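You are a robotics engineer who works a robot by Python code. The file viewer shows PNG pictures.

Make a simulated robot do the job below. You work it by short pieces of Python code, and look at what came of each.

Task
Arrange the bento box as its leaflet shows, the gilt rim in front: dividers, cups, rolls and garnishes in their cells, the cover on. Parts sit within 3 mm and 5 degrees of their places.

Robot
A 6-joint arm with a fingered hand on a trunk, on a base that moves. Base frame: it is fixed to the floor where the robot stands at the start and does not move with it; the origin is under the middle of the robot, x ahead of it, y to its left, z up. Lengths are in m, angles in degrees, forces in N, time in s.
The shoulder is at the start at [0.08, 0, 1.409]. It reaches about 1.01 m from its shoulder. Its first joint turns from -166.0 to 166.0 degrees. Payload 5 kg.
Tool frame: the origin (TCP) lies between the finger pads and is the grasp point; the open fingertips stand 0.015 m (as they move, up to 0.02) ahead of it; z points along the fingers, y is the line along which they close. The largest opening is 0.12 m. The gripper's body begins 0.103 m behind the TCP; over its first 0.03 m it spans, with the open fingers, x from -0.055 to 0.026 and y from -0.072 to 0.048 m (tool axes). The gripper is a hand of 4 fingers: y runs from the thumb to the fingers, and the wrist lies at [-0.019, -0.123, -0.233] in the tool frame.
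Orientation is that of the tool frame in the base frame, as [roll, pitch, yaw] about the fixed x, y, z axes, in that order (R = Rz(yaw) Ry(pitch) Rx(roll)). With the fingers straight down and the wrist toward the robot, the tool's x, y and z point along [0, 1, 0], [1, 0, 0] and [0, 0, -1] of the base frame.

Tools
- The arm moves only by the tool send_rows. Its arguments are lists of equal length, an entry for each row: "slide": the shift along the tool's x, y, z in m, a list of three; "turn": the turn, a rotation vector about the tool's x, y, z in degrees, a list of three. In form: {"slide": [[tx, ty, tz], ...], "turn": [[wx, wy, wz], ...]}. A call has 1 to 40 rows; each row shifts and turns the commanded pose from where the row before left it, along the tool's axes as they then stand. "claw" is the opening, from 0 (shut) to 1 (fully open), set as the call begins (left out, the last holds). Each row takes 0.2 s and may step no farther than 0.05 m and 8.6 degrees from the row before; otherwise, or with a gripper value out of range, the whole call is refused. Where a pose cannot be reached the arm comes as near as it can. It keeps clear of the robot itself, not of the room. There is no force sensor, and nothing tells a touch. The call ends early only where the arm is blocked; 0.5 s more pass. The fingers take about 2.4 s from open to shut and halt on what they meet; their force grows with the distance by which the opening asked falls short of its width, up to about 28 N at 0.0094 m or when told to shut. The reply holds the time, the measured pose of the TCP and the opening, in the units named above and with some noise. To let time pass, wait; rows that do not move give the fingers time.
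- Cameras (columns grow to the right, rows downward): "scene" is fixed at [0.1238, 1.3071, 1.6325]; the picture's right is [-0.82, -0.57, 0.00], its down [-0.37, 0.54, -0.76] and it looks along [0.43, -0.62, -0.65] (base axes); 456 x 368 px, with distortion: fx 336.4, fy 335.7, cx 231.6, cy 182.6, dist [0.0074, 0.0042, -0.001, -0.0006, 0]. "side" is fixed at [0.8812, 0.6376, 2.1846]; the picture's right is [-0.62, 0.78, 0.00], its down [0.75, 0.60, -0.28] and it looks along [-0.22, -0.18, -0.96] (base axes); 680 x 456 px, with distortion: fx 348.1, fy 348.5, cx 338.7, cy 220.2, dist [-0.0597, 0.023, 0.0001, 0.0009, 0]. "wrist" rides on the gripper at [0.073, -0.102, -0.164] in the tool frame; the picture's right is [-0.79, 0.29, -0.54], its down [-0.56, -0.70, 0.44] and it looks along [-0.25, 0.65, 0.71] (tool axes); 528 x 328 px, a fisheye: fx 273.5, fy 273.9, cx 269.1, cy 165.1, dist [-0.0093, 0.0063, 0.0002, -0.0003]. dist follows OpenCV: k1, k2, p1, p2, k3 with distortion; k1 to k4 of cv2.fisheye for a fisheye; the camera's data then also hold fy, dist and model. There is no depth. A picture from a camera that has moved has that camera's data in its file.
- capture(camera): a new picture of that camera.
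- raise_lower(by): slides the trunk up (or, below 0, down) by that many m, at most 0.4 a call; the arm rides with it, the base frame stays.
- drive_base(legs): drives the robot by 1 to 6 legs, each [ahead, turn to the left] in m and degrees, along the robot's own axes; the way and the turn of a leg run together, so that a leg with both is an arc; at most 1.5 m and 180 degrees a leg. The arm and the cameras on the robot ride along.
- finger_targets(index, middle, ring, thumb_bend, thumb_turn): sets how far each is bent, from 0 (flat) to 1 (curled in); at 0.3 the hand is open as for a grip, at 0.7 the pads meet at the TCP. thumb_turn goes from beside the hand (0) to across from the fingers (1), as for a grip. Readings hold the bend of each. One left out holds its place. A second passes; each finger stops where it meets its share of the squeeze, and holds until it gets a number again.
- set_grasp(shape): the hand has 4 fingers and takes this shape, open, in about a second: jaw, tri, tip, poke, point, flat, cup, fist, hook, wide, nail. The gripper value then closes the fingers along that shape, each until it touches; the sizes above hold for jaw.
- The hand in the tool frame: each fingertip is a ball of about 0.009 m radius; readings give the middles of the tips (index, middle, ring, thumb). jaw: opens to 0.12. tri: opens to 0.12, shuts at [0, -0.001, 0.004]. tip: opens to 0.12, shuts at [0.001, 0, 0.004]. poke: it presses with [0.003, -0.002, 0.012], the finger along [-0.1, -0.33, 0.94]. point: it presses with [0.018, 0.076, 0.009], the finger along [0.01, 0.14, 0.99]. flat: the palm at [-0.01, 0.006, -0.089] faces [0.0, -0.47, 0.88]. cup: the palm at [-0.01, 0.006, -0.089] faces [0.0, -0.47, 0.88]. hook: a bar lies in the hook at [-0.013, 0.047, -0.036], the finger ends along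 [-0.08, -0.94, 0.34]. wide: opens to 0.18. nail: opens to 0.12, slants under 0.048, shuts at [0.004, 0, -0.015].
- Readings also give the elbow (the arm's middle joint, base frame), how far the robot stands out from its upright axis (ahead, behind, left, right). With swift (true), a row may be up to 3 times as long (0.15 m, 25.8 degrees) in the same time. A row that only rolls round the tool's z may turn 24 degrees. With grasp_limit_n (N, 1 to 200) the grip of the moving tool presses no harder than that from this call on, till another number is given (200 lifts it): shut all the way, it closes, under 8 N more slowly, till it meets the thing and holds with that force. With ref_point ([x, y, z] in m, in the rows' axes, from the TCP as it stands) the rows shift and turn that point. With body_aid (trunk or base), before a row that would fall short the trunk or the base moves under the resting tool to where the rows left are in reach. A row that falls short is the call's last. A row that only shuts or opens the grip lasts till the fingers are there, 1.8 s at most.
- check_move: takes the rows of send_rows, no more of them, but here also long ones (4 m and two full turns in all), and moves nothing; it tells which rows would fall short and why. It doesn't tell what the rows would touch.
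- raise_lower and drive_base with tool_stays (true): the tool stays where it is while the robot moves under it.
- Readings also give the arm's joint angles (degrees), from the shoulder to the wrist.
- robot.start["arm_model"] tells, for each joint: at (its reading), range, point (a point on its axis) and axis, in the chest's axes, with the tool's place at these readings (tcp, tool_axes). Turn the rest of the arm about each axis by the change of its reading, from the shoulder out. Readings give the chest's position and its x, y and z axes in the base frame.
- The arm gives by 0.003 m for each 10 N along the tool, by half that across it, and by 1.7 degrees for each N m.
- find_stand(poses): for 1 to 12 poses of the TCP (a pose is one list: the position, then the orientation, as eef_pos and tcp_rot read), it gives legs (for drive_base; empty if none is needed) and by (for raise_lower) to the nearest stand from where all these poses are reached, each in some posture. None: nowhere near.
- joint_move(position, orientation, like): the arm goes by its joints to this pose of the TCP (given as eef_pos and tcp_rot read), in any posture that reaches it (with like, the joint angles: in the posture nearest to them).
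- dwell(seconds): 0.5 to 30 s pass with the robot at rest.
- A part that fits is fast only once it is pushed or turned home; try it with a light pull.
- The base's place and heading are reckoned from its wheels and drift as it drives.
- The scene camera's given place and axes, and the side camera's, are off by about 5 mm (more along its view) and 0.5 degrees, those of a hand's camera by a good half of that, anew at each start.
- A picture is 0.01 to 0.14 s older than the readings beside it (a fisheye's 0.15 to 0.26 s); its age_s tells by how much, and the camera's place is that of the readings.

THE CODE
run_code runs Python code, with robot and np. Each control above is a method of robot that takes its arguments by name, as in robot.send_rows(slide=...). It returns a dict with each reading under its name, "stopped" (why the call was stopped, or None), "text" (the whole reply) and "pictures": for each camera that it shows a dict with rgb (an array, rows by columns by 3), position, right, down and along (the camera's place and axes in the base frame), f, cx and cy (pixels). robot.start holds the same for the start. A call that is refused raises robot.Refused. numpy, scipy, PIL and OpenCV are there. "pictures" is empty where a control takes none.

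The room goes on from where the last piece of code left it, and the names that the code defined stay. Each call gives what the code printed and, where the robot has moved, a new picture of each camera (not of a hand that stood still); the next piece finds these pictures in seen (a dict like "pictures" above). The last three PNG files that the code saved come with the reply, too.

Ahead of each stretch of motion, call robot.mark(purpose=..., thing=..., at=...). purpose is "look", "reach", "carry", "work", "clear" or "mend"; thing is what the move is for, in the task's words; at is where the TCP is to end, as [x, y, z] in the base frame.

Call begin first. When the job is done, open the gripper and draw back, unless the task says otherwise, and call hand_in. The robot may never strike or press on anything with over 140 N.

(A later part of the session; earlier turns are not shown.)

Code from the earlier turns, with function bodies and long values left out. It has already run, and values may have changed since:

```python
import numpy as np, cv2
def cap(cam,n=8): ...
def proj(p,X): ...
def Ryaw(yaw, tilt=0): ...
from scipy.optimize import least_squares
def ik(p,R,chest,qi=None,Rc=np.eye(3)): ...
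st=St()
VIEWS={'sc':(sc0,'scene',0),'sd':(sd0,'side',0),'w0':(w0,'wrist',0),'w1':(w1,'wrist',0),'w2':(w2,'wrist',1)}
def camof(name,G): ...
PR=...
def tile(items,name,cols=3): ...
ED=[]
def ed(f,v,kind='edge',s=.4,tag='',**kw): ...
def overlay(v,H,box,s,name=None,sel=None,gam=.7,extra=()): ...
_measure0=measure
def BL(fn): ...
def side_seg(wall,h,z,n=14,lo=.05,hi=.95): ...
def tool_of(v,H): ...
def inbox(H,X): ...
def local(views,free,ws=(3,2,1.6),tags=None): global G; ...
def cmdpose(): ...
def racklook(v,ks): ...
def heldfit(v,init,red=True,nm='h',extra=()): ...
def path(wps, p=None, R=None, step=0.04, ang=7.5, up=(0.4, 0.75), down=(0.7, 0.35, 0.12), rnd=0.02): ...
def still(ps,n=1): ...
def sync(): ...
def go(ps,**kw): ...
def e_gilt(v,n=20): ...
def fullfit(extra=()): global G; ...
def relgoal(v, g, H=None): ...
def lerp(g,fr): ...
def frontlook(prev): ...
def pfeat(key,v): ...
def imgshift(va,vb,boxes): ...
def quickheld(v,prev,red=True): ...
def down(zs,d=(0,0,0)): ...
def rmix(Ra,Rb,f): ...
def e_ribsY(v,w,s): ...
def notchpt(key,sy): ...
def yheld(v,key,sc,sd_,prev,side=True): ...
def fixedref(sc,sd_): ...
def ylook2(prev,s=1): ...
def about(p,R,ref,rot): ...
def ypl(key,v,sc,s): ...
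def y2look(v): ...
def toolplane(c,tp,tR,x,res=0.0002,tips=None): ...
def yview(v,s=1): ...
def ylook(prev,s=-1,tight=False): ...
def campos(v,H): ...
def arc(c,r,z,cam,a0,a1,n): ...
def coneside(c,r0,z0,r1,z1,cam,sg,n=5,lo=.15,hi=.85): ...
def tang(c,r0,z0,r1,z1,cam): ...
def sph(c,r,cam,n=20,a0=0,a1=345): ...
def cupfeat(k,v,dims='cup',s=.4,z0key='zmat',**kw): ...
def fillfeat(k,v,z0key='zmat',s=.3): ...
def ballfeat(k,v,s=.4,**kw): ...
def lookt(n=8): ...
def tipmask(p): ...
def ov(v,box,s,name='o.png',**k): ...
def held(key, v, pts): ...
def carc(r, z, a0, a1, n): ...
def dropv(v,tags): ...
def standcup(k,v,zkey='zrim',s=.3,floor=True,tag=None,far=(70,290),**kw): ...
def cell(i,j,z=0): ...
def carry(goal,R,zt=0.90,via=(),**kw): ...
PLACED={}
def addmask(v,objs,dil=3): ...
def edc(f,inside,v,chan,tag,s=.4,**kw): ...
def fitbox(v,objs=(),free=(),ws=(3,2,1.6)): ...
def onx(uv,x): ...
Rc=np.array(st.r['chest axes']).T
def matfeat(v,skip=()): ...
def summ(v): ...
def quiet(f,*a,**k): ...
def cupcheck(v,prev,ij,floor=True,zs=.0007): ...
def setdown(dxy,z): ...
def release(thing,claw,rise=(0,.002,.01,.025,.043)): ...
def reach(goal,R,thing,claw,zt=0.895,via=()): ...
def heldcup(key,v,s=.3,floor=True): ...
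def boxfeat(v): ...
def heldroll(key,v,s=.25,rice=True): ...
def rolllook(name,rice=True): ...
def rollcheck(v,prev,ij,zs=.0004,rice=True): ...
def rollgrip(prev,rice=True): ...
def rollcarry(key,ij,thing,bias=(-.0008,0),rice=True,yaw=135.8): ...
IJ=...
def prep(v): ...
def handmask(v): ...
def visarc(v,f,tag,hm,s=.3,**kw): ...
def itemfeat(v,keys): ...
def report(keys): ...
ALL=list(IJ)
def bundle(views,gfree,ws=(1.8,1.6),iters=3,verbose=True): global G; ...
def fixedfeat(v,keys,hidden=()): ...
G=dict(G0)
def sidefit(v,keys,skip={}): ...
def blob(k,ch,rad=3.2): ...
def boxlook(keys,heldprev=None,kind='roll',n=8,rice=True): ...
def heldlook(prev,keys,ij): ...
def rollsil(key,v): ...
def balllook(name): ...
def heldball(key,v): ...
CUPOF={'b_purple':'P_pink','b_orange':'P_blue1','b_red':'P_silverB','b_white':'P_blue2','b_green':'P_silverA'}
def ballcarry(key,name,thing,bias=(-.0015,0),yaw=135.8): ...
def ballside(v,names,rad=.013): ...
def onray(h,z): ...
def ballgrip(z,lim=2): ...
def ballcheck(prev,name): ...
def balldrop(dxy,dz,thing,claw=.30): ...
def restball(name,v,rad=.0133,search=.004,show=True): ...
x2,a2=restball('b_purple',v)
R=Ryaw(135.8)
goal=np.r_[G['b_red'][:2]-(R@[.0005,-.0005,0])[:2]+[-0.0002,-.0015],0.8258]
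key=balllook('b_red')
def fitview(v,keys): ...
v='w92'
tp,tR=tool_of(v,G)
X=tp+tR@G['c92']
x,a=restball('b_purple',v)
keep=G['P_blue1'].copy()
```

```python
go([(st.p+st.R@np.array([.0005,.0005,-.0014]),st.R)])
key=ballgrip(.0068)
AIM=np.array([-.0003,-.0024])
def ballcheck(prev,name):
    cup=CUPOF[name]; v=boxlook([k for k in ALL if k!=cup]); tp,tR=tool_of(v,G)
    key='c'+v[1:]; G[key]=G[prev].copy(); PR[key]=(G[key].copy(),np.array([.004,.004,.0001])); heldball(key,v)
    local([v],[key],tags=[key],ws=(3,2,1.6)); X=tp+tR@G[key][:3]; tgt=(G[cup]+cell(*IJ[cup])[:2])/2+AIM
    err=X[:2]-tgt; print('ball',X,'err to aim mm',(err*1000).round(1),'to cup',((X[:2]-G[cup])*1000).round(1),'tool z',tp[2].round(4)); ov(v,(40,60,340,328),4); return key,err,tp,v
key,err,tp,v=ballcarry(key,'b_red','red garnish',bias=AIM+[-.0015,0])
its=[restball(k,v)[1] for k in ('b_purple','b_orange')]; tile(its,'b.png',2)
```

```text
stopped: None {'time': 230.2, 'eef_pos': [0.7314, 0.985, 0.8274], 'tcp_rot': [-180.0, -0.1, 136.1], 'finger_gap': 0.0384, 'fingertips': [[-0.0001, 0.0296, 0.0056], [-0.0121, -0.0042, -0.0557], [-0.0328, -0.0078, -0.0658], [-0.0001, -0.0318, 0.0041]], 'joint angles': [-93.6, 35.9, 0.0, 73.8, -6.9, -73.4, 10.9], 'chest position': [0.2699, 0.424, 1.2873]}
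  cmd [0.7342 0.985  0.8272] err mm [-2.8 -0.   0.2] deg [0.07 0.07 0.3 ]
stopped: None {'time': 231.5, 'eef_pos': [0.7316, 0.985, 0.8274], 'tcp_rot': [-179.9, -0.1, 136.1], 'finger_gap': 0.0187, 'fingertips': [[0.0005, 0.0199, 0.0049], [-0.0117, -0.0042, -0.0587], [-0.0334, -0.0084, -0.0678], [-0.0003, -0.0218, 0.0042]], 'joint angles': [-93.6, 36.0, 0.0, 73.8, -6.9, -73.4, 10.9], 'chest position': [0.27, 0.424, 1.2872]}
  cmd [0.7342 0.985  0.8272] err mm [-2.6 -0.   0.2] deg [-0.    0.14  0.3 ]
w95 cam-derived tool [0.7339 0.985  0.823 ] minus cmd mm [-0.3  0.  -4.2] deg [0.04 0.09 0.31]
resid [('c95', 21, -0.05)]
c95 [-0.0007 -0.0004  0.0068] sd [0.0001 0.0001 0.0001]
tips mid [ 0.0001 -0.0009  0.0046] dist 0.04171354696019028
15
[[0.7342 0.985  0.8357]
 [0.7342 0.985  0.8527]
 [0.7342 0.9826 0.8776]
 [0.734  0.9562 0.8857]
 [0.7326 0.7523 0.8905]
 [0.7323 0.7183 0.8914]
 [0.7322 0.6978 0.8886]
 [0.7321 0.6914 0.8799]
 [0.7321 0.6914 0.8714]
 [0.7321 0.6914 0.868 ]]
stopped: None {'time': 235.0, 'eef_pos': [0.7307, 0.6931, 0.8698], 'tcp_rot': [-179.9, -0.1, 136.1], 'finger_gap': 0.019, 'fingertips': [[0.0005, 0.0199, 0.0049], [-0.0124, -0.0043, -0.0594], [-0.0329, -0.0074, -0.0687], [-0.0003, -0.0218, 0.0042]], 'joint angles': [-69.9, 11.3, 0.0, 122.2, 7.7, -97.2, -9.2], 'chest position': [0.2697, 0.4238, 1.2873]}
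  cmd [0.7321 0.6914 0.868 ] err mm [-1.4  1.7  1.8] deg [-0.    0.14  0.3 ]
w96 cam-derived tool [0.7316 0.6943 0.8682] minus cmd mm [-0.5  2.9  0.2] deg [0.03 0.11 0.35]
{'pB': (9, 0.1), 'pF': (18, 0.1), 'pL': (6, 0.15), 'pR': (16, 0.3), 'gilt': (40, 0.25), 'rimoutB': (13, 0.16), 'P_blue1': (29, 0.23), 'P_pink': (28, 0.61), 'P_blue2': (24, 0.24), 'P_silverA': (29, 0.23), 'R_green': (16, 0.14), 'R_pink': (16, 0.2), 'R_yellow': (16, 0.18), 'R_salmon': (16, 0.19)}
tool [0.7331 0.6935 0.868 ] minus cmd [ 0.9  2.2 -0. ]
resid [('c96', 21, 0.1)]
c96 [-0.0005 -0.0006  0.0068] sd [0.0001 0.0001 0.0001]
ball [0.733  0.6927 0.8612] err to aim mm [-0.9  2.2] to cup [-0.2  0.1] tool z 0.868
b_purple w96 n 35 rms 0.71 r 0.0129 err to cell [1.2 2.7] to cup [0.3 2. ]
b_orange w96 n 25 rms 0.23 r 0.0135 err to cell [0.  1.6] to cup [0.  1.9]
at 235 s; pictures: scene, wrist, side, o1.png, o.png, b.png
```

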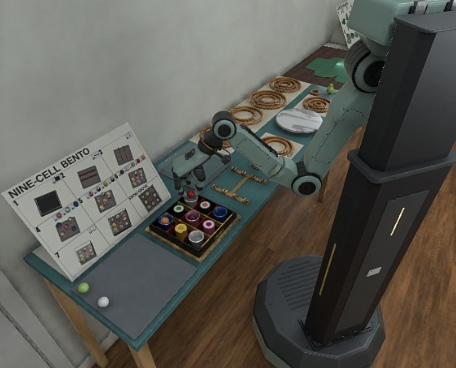

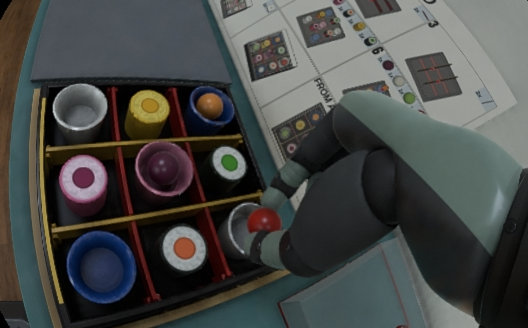

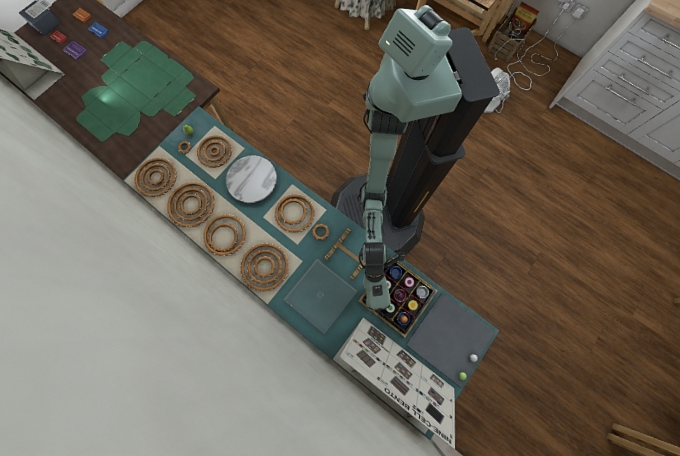

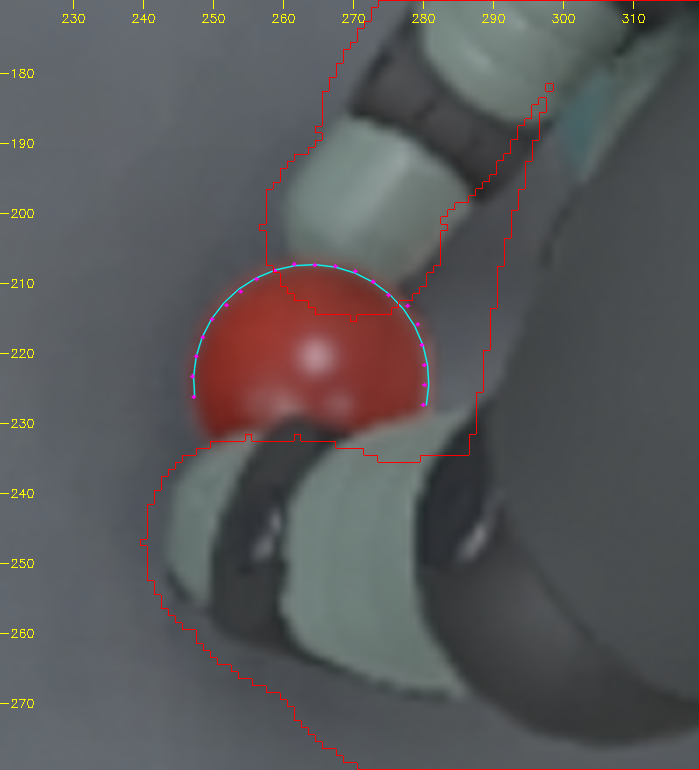

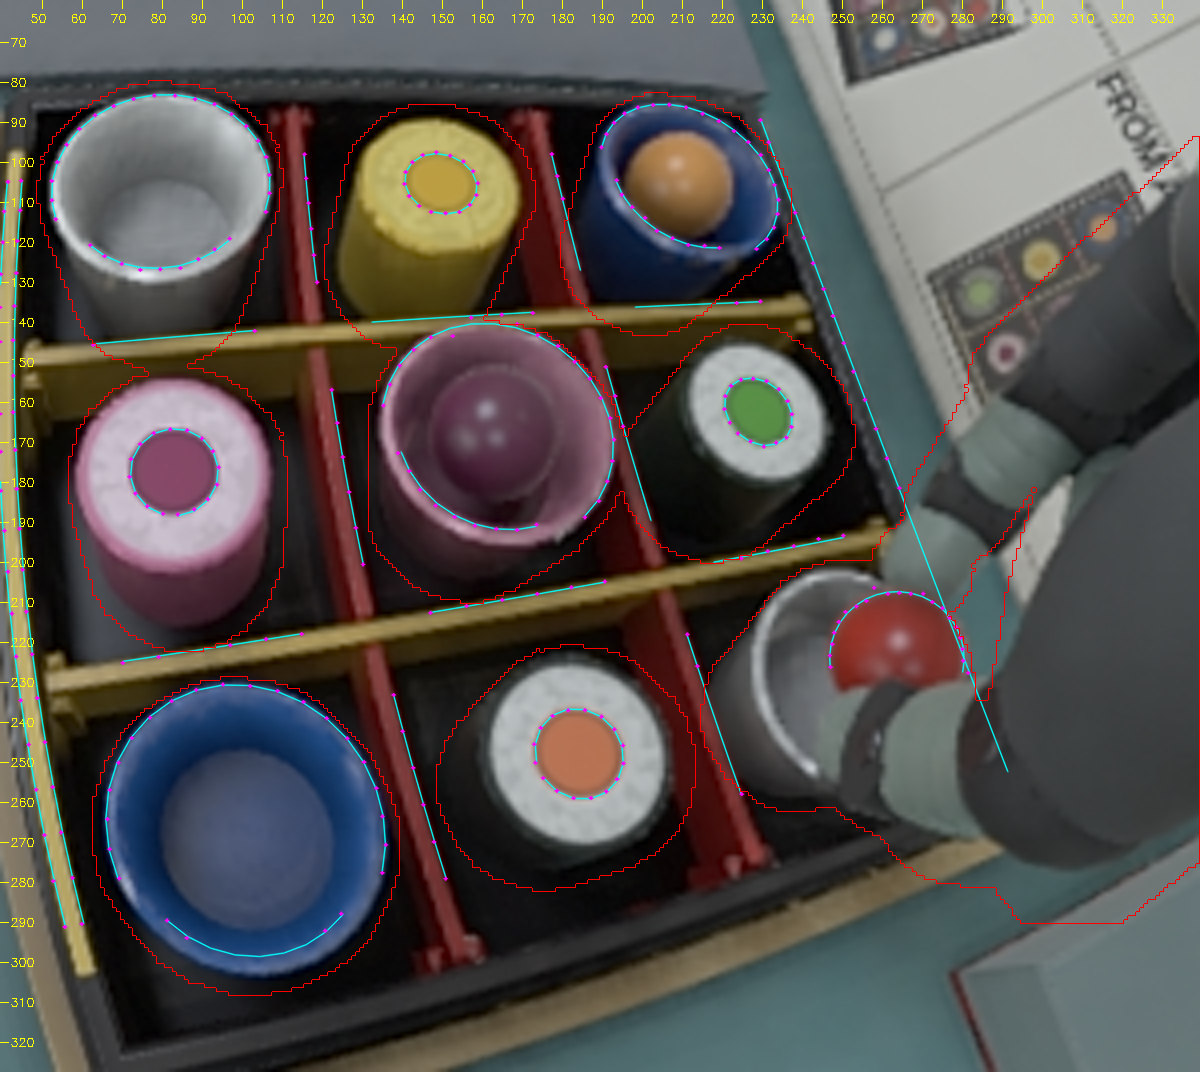

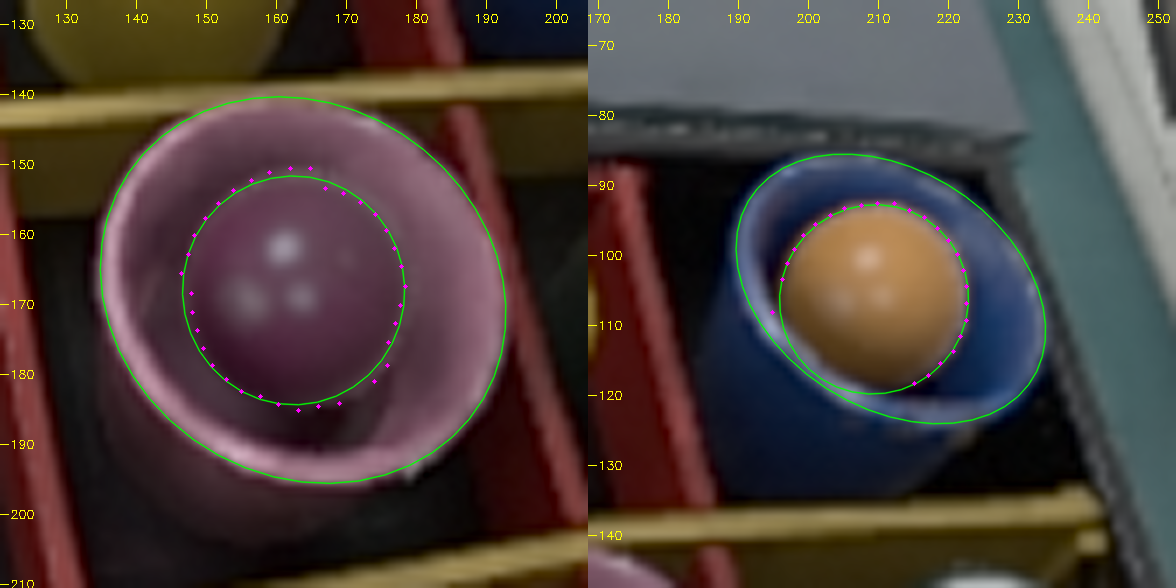

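```python
G['zball']=.838
va=balldrop([.0005,-.0018],.0058,'red garnish')
def atrelease(va,prev,cup):
    fitview(va,[k for k in ALL if k!=cup]); tp,tR=tool_of(va,G); key='c'+va[1:]
    G[key]=G[prev].copy(); PR[key]=(G[key].copy(),np.array([.004,.004,.0001])); heldball(key,va); quiet(local,[va],[key],tags=[key])
    X=tp+tR@G[key]; print('at release: tool',tp,'in hand',G[key],'to cup',((X[:2]-G[cup])*1000).round(1))
atrelease(va,key,'P_silverB')
v=boxlook(ALL); tile([restball(k,v)[1] for k in ('b_red','b_purple','b_orange')],'b.png',3)
keep=G['P_silverB'].copy(); quiet(local,[v],['P_silverB'],tags=['P_silverB']); report(['P_silverB']); G['P_silverB']=keep
```

```text
stopped: None {'time': 236.0, 'eef_pos': [0.731, 0.6913, 0.8639], 'tcp_rot': [-180.0, -0.1, 136.1], 'finger_gap': 0.0205, 'fingertips': [[0.0009, 0.0211, 0.0053], [-0.0125, -0.0053, -0.0593], [-0.033, -0.0071, -0.0677], [-0.0003, -0.0218, 0.0042]], 'joint angles': [-69.6, 10.7, 0.0, 121.8, 7.9, -96.3, -9.5], 'chest position': [0.2699, 0.4239, 1.2873]}
  cmd [0.7326 0.6896 0.8622] err mm [-1.6  1.7  1.7] deg [0.07 0.07 0.3 ]
w97 cam-derived tool [0.7314 0.6914 0.8621] minus cmd mm [-1.2  1.8 -0.1] deg [0.04 0.04 0.49]
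stopped: None {'time': 238.7, 'eef_pos': [0.7319, 0.6905, 0.8927], 'tcp_rot': [-180.0, -0.1, 136.1], 'finger_gap': 0.0323, 'fingertips': [[0.0005, 0.0276, 0.0055], [-0.0123, -0.0053, -0.0562], [-0.0329, -0.0081, -0.0658], [-0.0003, -0.0286, 0.0039]], 'joint angles': [-69.6, 13.5, 0.0, 124.2, 8.0, -101.4, -8.8], 'chest position': [0.2699, 0.4239, 1.2873]}
  cmd [0.7326 0.6896 0.8932] err mm [-0.7  0.9 -0.5] deg [0.07 0.07 0.3 ]
{'pB': (8, 0.11), 'pF': (18, 0.09), 'pL': (5, 0.35), 'pR': (18, 0.26), 'gilt': (40, 0.23), 'rimoutB': (12, 0.17), 'P_blue1': (27, 0.42), 'P_pink': (27, 0.65), 'P_blue2': (28, 0.44), 'P_silverA': (29, 0.23), 'R_green': (16, 0.22), 'R_pink': (16, 0.19), 'R_yellow': (16, 0.18), 'R_salmon': (16, 0.15)}
at release: tool [0.734  0.6919 0.8622] in hand [-0.0009  0.0006  0.0068] to cup [ 1.9 -1. ]
w98 cam-derived tool [0.7317 0.6911 0.8925] minus cmd mm [-0.9  1.5 -0.7] deg [-0.02  0.12  0.44]
{'pB': (11, 0.08), 'pF': (18, 0.09), 'pL': (6, 0.14), 'pR': (17, 0.24), 'gilt': (40, 0.22), 'rimoutB': (16, 0.14), 'P_blue1': (29, 0.24), 'P_pink': (28, 0.6), 'P_blue2': (25, 0.18), 'P_silverA': (29, 0.24), 'P_silverB': (22, 0.25), 'R_green': (16, 0.21), 'R_pink': (16, 0.16), 'R_yellow': (16, 0.21), 'R_salmon': (16, 0.16)}
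tool [0.7338 0.6912 0.8913] minus cmd [ 1.2  1.6 -1.9]
b_red w98 n 22 rms 0.53 r 0.0135 err to cell [-3.  -1.5] to cup [-1.1 -0.8]
b_purple w98 n 34 rms 0.48 r 0.0128 err to cell [1.3 3.4] to cup [0.4 2.7]
b_orange w98 n 28 rms 0.3 r 0.0136 err to cell [0.7 2.2] to cup [0.7 2.6]
zbox 0.8454 zroll 0.8434
  P_silverB [ 60.5 -62.8] err [-1.8 -0.5]
at 239 s; pictures: scene, wrist, side, b.png
```

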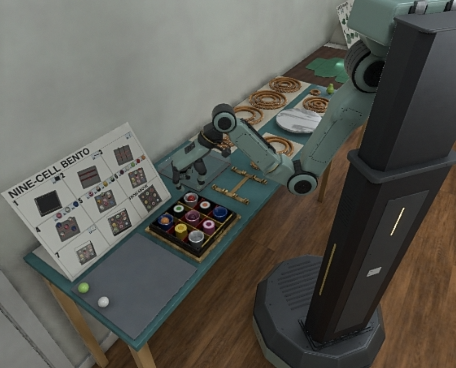

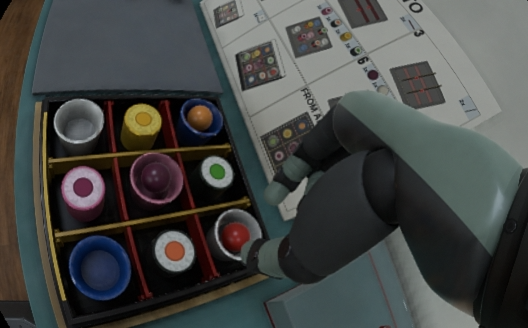

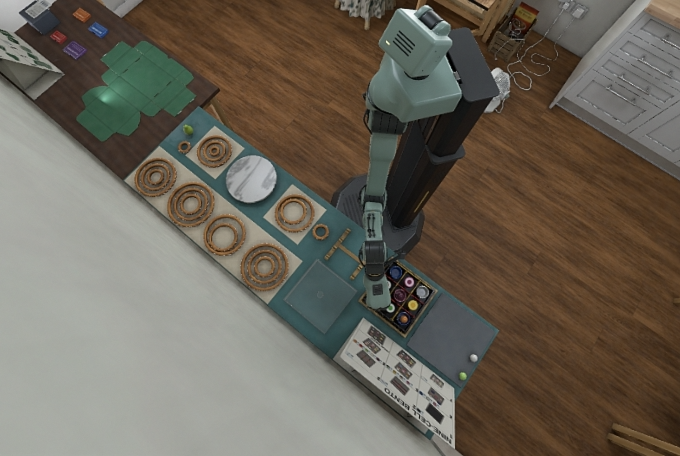

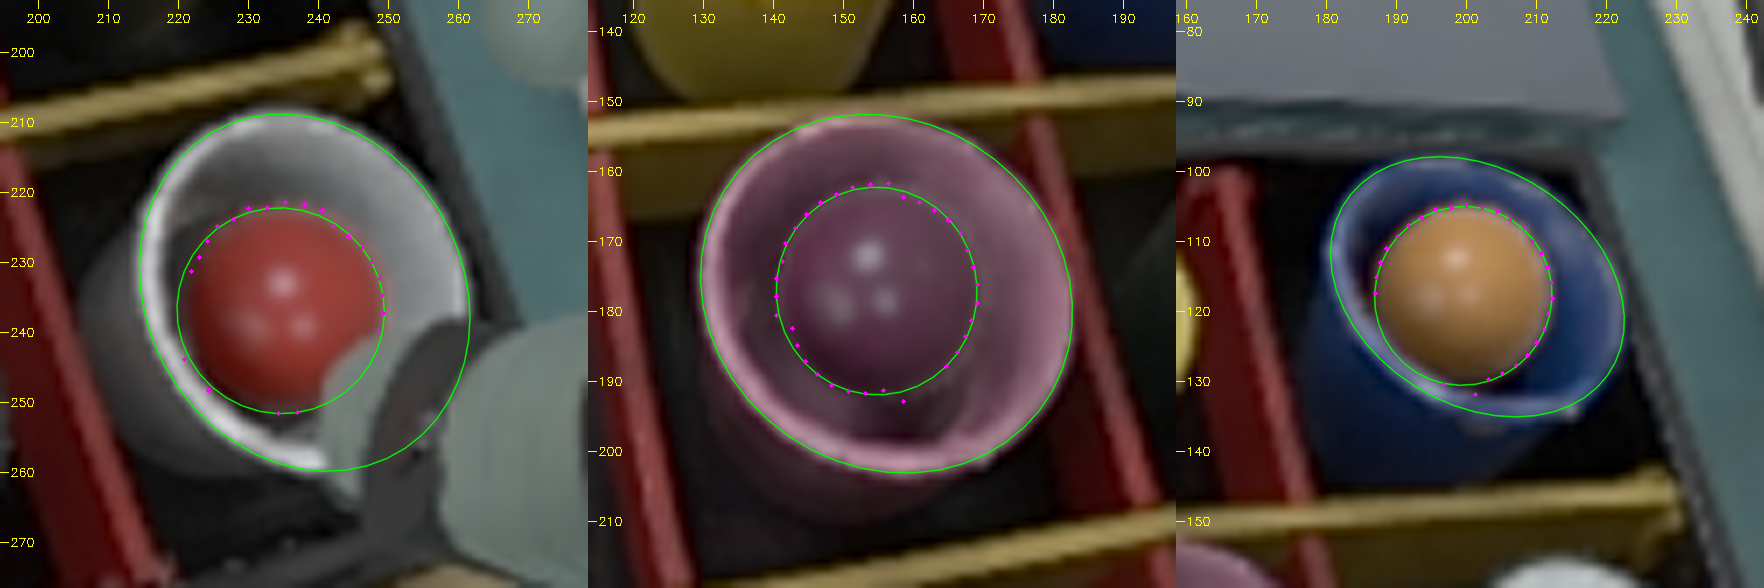

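```python
BCH={'b_red':[1,-.7,-.3],'b_orange':[1,0,-1],'b_purple':[-.1,-.9,0],'b_white':[.7,.4,-.1],'b_green':[.3,.7,-1]}
def balledges(name,v,x,w,mincon=4):
    cup=CUPOF[name]; c=camof(v,G); P=sph(x[:3],x[3],c['position'],n=36,a1=350); uv=proj(c,P)
    t=uv[1]-uv[-1]; sg=np.sign(np.array([t[1],-t[0]])@(uv.mean(0)-uv[0]))
    m,n,ok=_measure0(c,P,w=w,mincon=mincon,chan=np.array(BCH[name])*sg)
    rim=proj(c,arc(G[cup],.0198,G['zbox'],c['position'],0,355,72)).astype(np.float32)
    ok&=np.array([cv2.pointPolygonTest(rim,(float(a),float(b)),True)>.3 for a,b in uv])
    if v[0]=='w':
        hm=handmask(v); u=np.clip(np.round(uv).astype(int),0,[527,327]); ok&=hm[u[:,1],u[:,0]]==0
    return c,m,n,ok
BALL={}
def ballfit(name,views,x0=None,zsd=.0005,draw=True):
    cup=CUPOF[name]; x=np.r_[G[cup] if x0 is None else x0,.838,.013]
    for w in (3.5,2.5,1.8,1.5):
        E=[balledges(name,v,x,w if v[0]=='w' else 1.1) for v in views]
        def res(x): return np.concatenate([((proj(c,sph(x[:3],x[3],c['position'],n=36,a1=350))-m)*n).sum(1)[ok]/.3 for c,m,n,ok in E]+[[(x[2]-.838)/zsd,(x[3]-.013)/.0004]])
        x=least_squares(res,x,loss='soft_l1',x_scale=.001).x
    b=inbox(G,np.r_[x[:2],0])[:2]; e=(b-np.array(IJ[cup])*.0624)*1000; BALL[name]=x
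    print(name,views,'n',[int(k[3].sum()) for k in E],'rms',(res(x)[:-2].std()*.3).round(2),'z',x[2].round(4),'r',x[3].round(4),'to cell',e.round(1),np.linalg.norm(e).round(1),'to cup',((x[:2]-G[cup])*1000).round(1))
    out=[]
    for v,(c,m,n,ok) in zip(views,E):
        h=36 if v[0]=='w' else 12; s_=432//(2*h); u=np.round(proj(c,x[:3])[0]).astype(int); H_,W_=c['f32'].shape[:2]; x0_=int(np.clip(u[0]-h,0,W_-2*h)); y0_=int(np.clip(u[1]-h,0,H_-2*h))
        a=overlay(v,G,(x0_,y0_,x0_+2*h,y0_+2*h),s_,None,sel=[],extra=[sph(x[:3],x[3],c['position'],n=40,a1=360)])
        for q in m[ok]: cv2.circle(a,(int((q[0]-x0_+.5)*s_),int((q[1]-y0_+.5)*s_)),2,(255,255,0),-1)
        out.append(a)
    return out
VIEWS['sc98']=(cap('scene',24),'scene',0); VIEWS['sd98']=(cap('side',24),'side',0)
its=ballfit('b_red',['w98']); ballfit('b_red',['sc98'])
its+=ballfit('b_red',['w98','sc98'])[1:]
its+=ballfit('b_purple',['w93','w96','w98'],x0=G['P_pink']+[0,.002],zsd=.001)
its+=ballfit('b_orange',['w93','w96','w98','sd94'],x0=G['P_blue1']+[0,.002],zsd=.001)
tile(its,'b.png',3)
```

```text
b_red ['w98'] n [29] rms 0.32 z 0.838 r 0.0129 to cell [-1.9 -1.5] 2.4 to cup [ 0.  -0.8]
b_red ['sc98'] n [24] rms 0.09 z 0.838 r 0.0114 to cell [-2.1 -2.6] 3.4 to cup [-0.2 -1.9]
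b_red ['w98', 'sc98'] n [30, 22] rms 0.33 z 0.8379 r 0.0128 to cell [-2.  -1.4] 2.4 to cup [-0.1 -0.7]
b_purple ['w93', 'w96', 'w98'] n [15, 33, 36] rms 0.4 z 0.8365 r 0.0124 to cell [2.5 3.5] 4.3 to cup [1.6 2.8]
b_orange ['w93', 'w96', 'w98', 'sd94'] n [31, 28, 29, 36] rms 0.36 z 0.8381 r 0.0132 to cell [0.7 2.5] 2.7 to cup [0.7 2.9]
at 239 s; pictures: b.png
```

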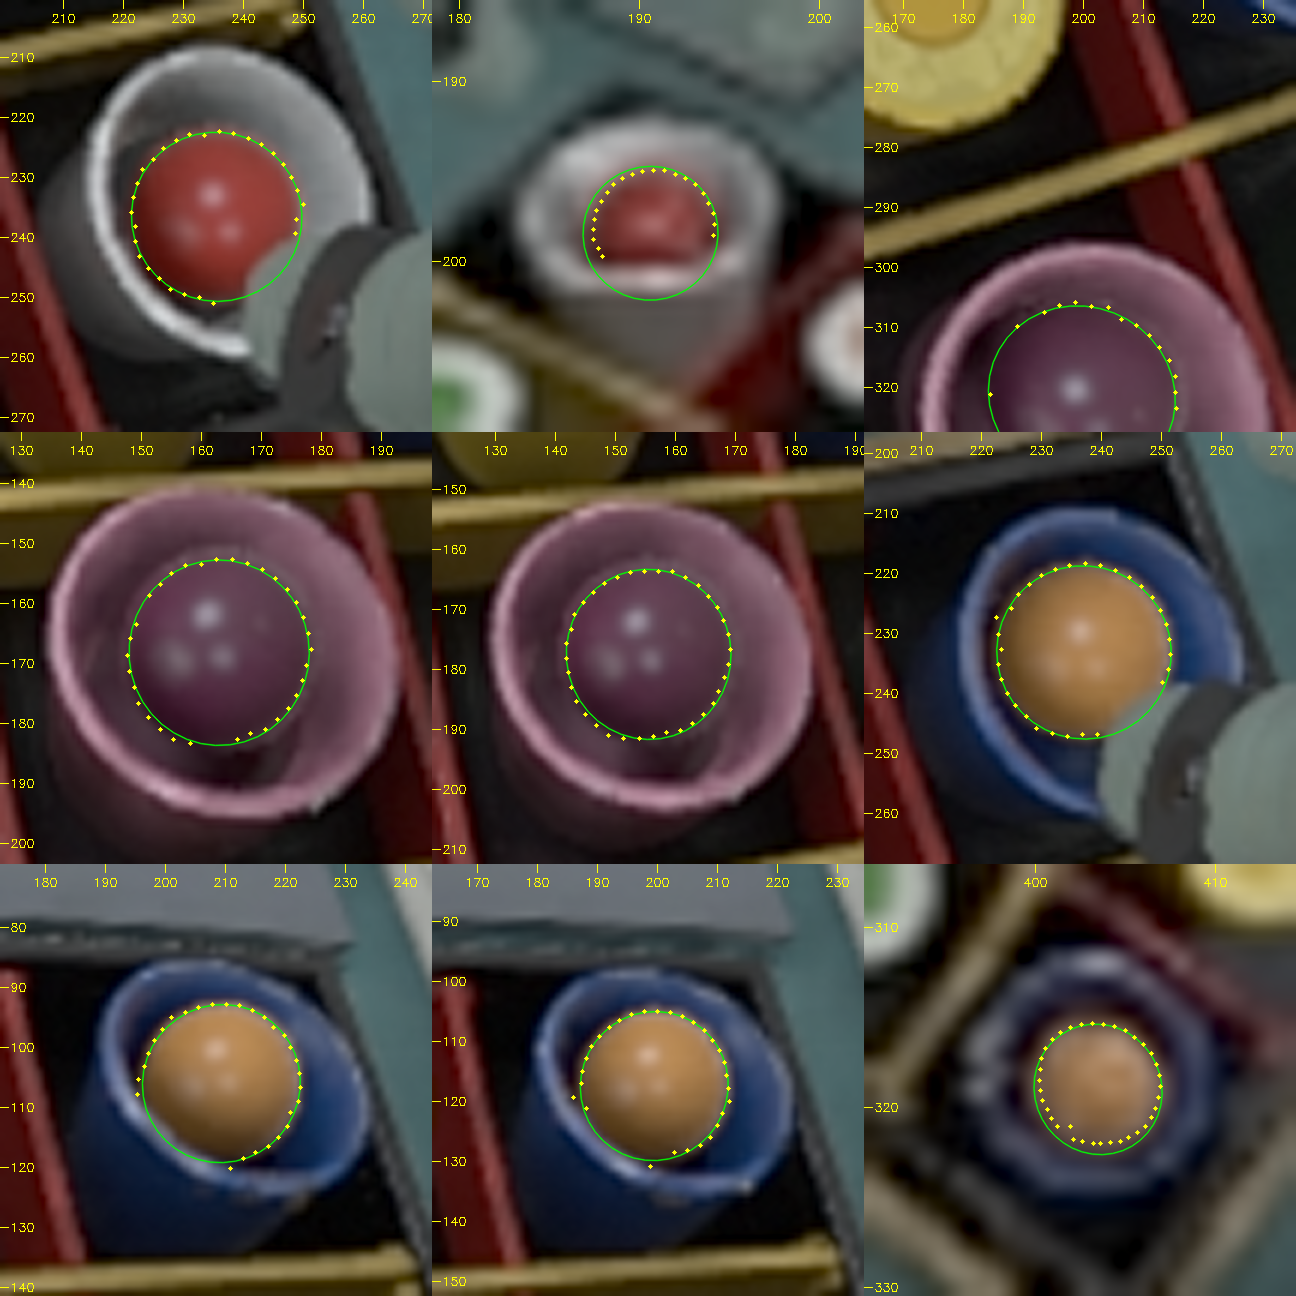

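```python
R=Ryaw(147); goal=np.r_[G['b_white'][:2]-(R@[.0005,-.0005,0])[:2]+[0.0002,-.0008],0.8262]
print(ik(goal,R,np.array([.27,.424,1.287]),Rc=Rc))
reach(goal,R,'white garnish',0.35,zt=0.885)
key=balllook('b_white'); print('at z .007',onray(G[key],.007),'at .005',onray(G[key],.005))
VIEWS['sd99']=(cap('side',24),'side',0)
ballfit('b_red',['sd99']); tile(ballfit('b_red',['w98','sd99']),'b.png',2)
```

```text
(array([-101.,   53.,    0.,   42.,   -5.,  -58.,    9.]), 1.7060331822956423e-12, array([0.48, 0.69, 1.07]))
17
stopped: None {'time': 242.4, 'eef_pos': [0.6794, 1.1118, 0.8265], 'tcp_rot': [-179.9, -0.1, 147.1], 'finger_gap': 0.0373, 'fingertips': [[0.0008, 0.0289, 0.0053], [-0.0123, -0.0053, -0.0562], [-0.0333, -0.0077, -0.065], [0.0007, -0.0308, 0.0038]], 'joint angles': [-101.0, 52.9, 0.0, 41.4, -5.3, -57.7, 9.0], 'chest position': [0.27, 0.4241, 1.2873]}
  cmd [0.6827 1.1117 0.8262] err mm [-3.3  0.1  0.3] deg [-0.03  0.14  0.1 ]
w99 cam-derived tool [0.6795 1.1127 0.8245] minus cmd mm [-3.1  1.  -1.7] deg [-0.06  0.19  0.13]
[0.6805 1.1135 0.8253] expected [-0.0017 -0.0003  0.0067]
resid [('c99', 29, 0.2)]
c99 [ 0.0013 -0.003   0.0026] sd [0.0003 0.0004 0.0006]
at z .007 [-0.0006 -0.0004  0.007 ] at .005 [ 0.0003 -0.0016  0.005 ]
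b_red ['sd99'] n [36] rms 0.16 z 0.838 r 0.012 to cell [-2.7 -1.4] 3.0 to cup [-0.8 -0.7]
b_red ['w98', 'sd99'] n [30, 36] rms 0.27 z 0.8388 r 0.0128 to cell [-2.4 -1.6] 2.8 to cup [-0.5 -0.9]
at 242 s; pictures: scene, wrist, side, o1.png, b.png
```

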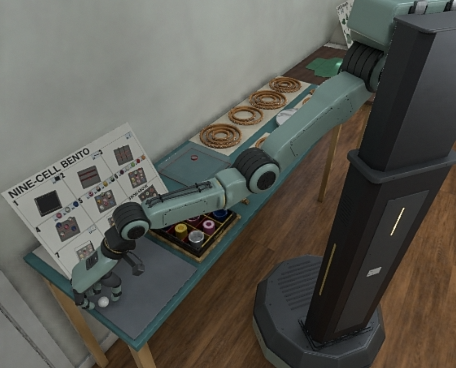

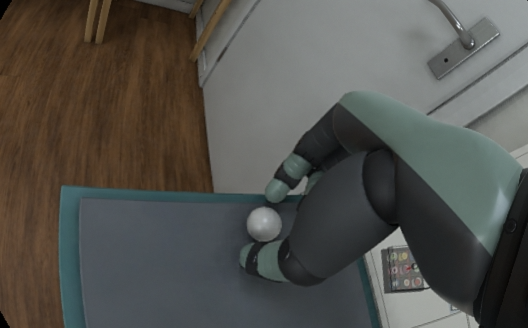

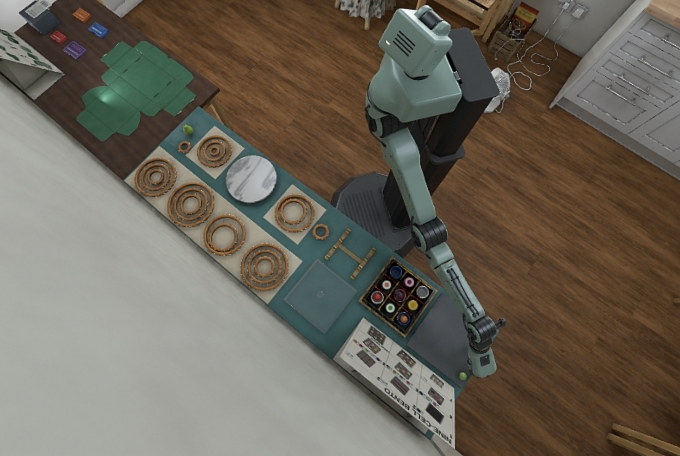

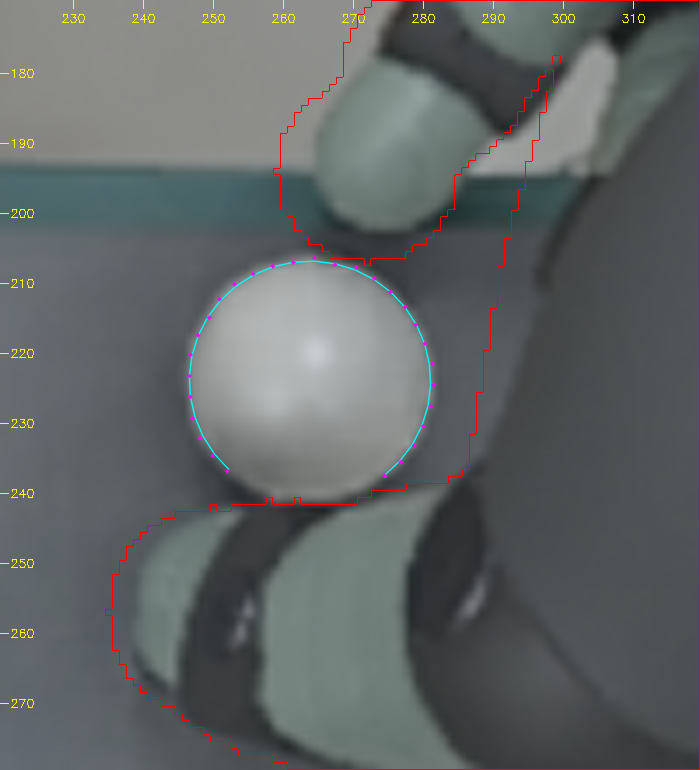

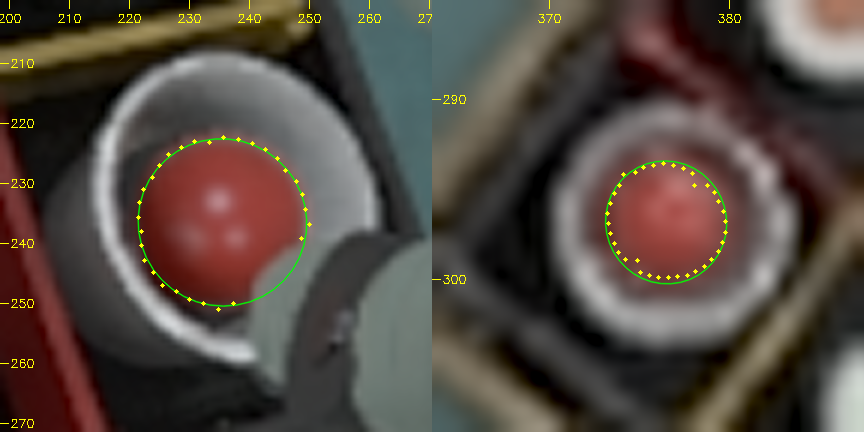

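```python
key=ballgrip(.0068)
AIM=np.array([0,-.0012])
key,err,tp,v=ballcarry(key,'b_white','white garnish',bias=AIM+[-.0008,0])
```

```text
stopped: None {'time': 243.7, 'eef_pos': [0.6794, 1.1117, 0.8267], 'tcp_rot': [-180.0, -0.1, 147.1], 'finger_gap': 0.0189, 'fingertips': [[0.0002, 0.0186, 0.0047], [-0.0114, -0.0039, -0.0592], [-0.033, -0.0078, -0.0685], [-0.0004, -0.0218, 0.0049]], 'joint angles': [-101.0, 52.9, 0.0, 41.4, -5.3, -57.8, 9.0], 'chest position': [0.2699, 0.424, 1.2873]}
  cmd [0.6827 1.1117 0.8262] err mm [-3.3  0.   0.5] deg [0.05 0.08 0.1 ]
w100 cam-derived tool [0.6795 1.1126 0.8246] minus cmd mm [-3.2  0.9 -1.6] deg [-0.05  0.17  0.13]
resid [('c100', 21, 0.21)]
c100 [-0.0013 -0.0009  0.0068] sd [0.0001 0.0001 0.0001]
tips mid [-0.0001 -0.0016  0.0048] dist 0.04040495019177724
19
[[0.6827 1.1117 0.8347]
 [0.6827 1.1117 0.8516]
 [0.6823 1.1097 0.8767]
 [0.6779 1.0846 0.8855]
 [0.6197 0.7515 0.891 ]
 [0.6139 0.7182 0.8916]
 [0.6104 0.6981 0.8886]
 [0.6093 0.6919 0.8798]
 [0.6093 0.6919 0.8714]
 [0.6093 0.6919 0.868 ]]
stopped: None {'time': 247.8, 'eef_pos': [0.6103, 0.6914, 0.8707], 'tcp_rot': [-179.9, 0.1, 136.0], 'finger_gap': 0.0193, 'fingertips': [[0.0002, 0.0186, 0.0047], [-0.0116, -0.004, -0.0603], [-0.0328, -0.0078, -0.0689], [-0.0004, -0.0218, 0.0049]], 'joint angles': [-82.7, -0.5, 0.0, 137.5, -0.2, -100.0, 0.1], 'chest position': [0.2698, 0.4238, 1.2873]}
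  cmd [0.6093 0.6919 0.868 ] err mm [ 1.  -0.5  2.7] deg [-0.14 -0.    0.2 ]
w101 cam-derived tool [0.611  0.6911 0.8685] minus cmd mm [ 1.7 -0.8  0.5] deg [-0.07 -0.12  0.46]
{'pF': (2, 0.06), 'pL': (5, 0.14), 'pR': (6, 0.1), 'gilt': (35, 0.19), 'P_blue1': (22, 0.84), 'P_pink': (15, 0.75), 'P_silverA': (29, 0.18), 'R_pink': (16, 0.15), 'R_yellow': (16, 0.3)}
tool [0.6122 0.6911 0.8704] minus cmd [ 2.9 -0.8  2.4]
resid [('c101', 20, 0.26)]
c101 [-0.0012 -0.001   0.0067] sd [0.0001 0.0001 0.0001]
ball [0.6124 0.6896 0.8637] err to aim mm [ 2.  -0.7] to cup [ 1.7 -1.7] tool z 0.8704
at 248 s; pictures: scene, wrist, side, o1.png, o.png
```

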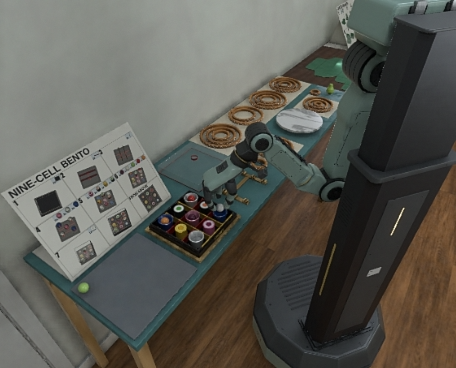

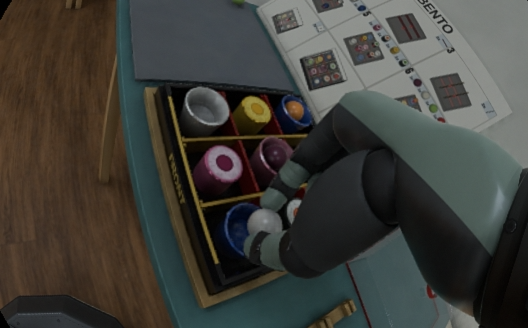

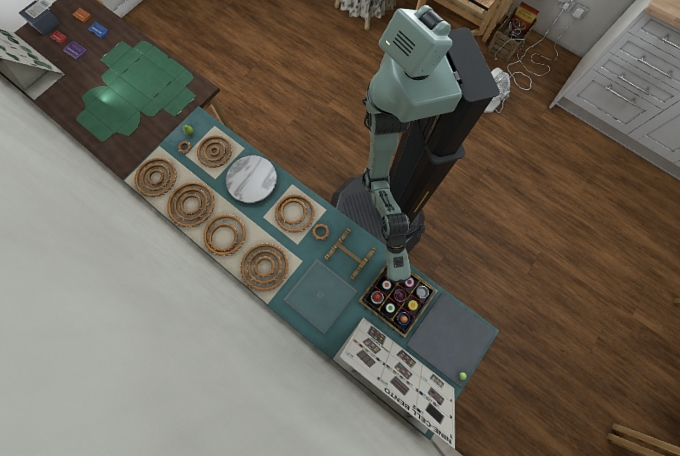

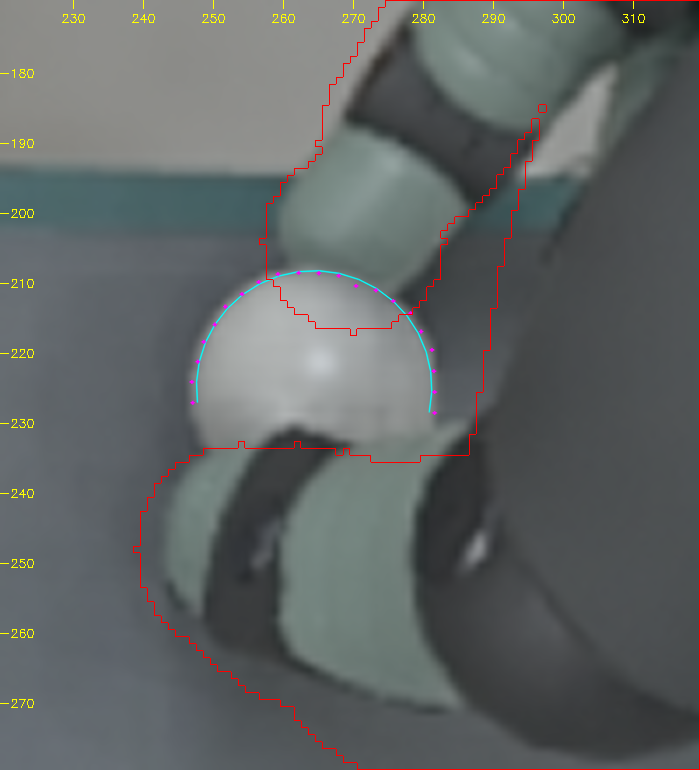

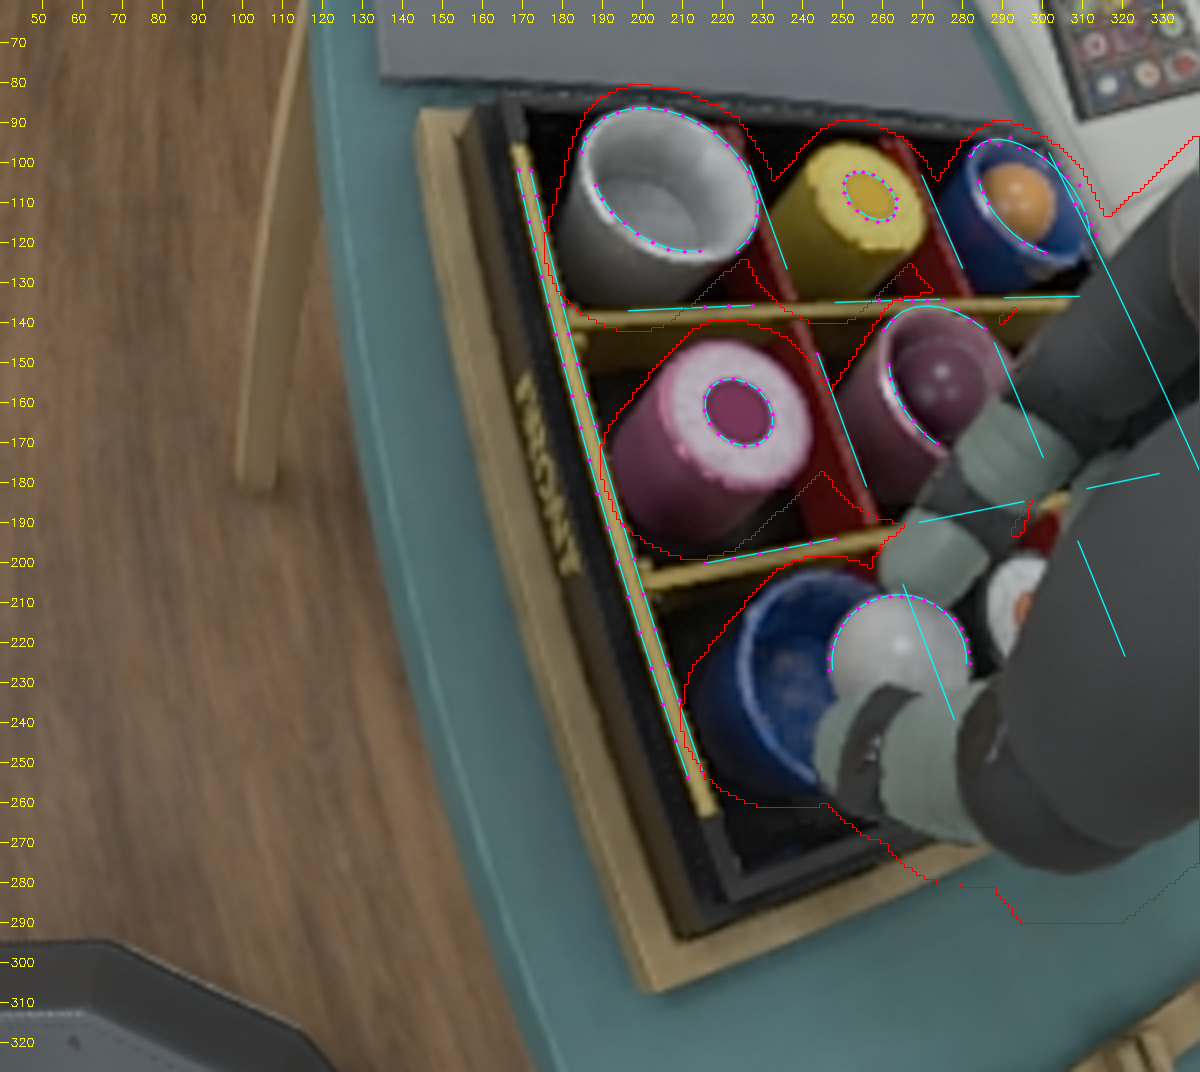

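```python
va=balldrop([-.0014,.0004],.0072,'white garnish')
atrelease(va,key,'P_blue2')
v=boxlook(ALL); tile(ballfit('b_white',[v])+ballfit('b_purple',['w96','w98',v],x0=G['P_pink']+[0.001,.002],zsd=.001),'b.png',2)
for tilt,yaw in ((5,148),(6,148),(7,148),(8,148),(7,152)):
    print(tilt,yaw,ik(np.array([.7599,1.1149,.826]),Ryaw(yaw,tilt),np.array([.27,.424,1.287]),Rc=Rc))
print(Ryaw(148,7))
```

```text
stopped: None {'time': 248.7, 'eef_pos': [0.6083, 0.6919, 0.8634], 'tcp_rot': [-179.9, 0.1, 136.0], 'finger_gap': 0.0202, 'fingertips': [[0.0002, 0.0186, 0.0047], [-0.0109, -0.0048, -0.0586], [-0.0334, -0.0082, -0.0681], [-0.0004, -0.0218, 0.0049]], 'joint angles': [-83.2, -1.3, 0.0, 136.9, -0.5, -98.5, 0.4], 'chest position': [0.2699, 0.4239, 1.2873]}
  cmd [0.6079 0.6923 0.8608] err mm [ 0.4 -0.4  2.6] deg [-0.14 -0.    0.2 ]
w102 cam-derived tool [0.6082 0.6919 0.862 ] minus cmd mm [ 0.3 -0.4  1.2] deg [-0.16 -0.11  0.39]
stopped: None {'time': 250.9, 'eef_pos': [0.6076, 0.6922, 0.8946], 'tcp_rot': [180.0, 0.1, 136.0], 'finger_gap': 0.0368, 'fingertips': [[-0.0004, 0.027, 0.0052], [-0.0105, -0.0042, -0.0553], [-0.0333, -0.0081, -0.0654], [-0.0002, -0.0284, 0.0043]], 'joint angles': [-83.3, 2.3, 0.0, 139.8, -0.5, -105.0, 0.4], 'chest position': [0.2699, 0.4238, 1.2873]}
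  cmd [0.6079 0.6923 0.8918] err mm [-0.3 -0.1  2.8] deg [-0.07 -0.07  0.2 ]
{'pF': (2, 0.05), 'pL': (5, 0.11), 'pR': (6, 0.24), 'gilt': (29, 0.18), 'P_blue1': (17, 0.59), 'P_pink': (12, 0.69), 'P_silverA': (29, 0.23), 'R_pink': (16, 0.16), 'R_yellow': (16, 0.24)}
at release: tool [0.6098 0.6924 0.8614] in hand [-0.001  -0.0002  0.0067] to cup [-0.3  0.2]
w103 cam-derived tool [0.6073 0.6936 0.8943] minus cmd mm [-0.6  1.3  2.5] deg [ 0.   -0.13  0.41]
{'pB': (1, 0.14), 'pF': (3, 0.3), 'pL': (5, 0.22), 'pR': (4, 0.22), 'gilt': (33, 0.23), 'rimoutB': (1, 0.5), 'P_blue1': (16, 0.3), 'P_pink': (16, 0.56), 'P_blue2': (22, 0.45), 'P_silverA': (29, 0.18), 'R_pink': (16, 0.16), 'R_yellow': (16, 0.23), 'R_salmon': (5, 0.2)}
tool [0.6094 0.6924 0.8915] minus cmd [ 1.5  0.1 -0.3]
b_white ['w103'] n [28] rms 0.27 z 0.838 r 0.0133 to cell [ 0.3 -0.8] 0.8 to cup [-0.1 -0.3]
b_purple ['w96', 'w98', 'w103'] n [33, 36, 11] rms 0.4 z 0.8375 r 0.0123 to cell [2. 3.] 3.7 to cup [1.2 2.4]
5 148 (array([-95.,  62.,   0.,  21.,  -1., -41.,   1.]), 9.12962864469653e-13, array([0.53, 0.7 , 1.13]))
6 148 (array([-95.,  59.,   0.,  26.,  -1., -42.,   1.]), 3.298253162564943e-11, array([0.53, 0.69, 1.11]))
7 148 (array([-95.,  58.,   0.,  29.,  -1., -42.,   1.]), 2.5552545441253437e-08, array([0.52, 0.69, 1.1 ]))
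8 148 (array([-95.,  56.,   0.,  31.,  -1., -43.,   1.]), 1.4760907136744662e-09, array([0.52, 0.68, 1.09]))
7 152 (array([-94.,  59.,   0.,  27.,   4., -42.,  -6.]), 1.3247928649000511e-12, array([0.53, 0.69, 1.11]))
[[-0.848   0.526   0.0646]
 [ 0.5299  0.8417  0.1034]
 [ 0.      0.1219 -0.9925]]
at 251 s; pictures: scene, wrist, side, b.png
```

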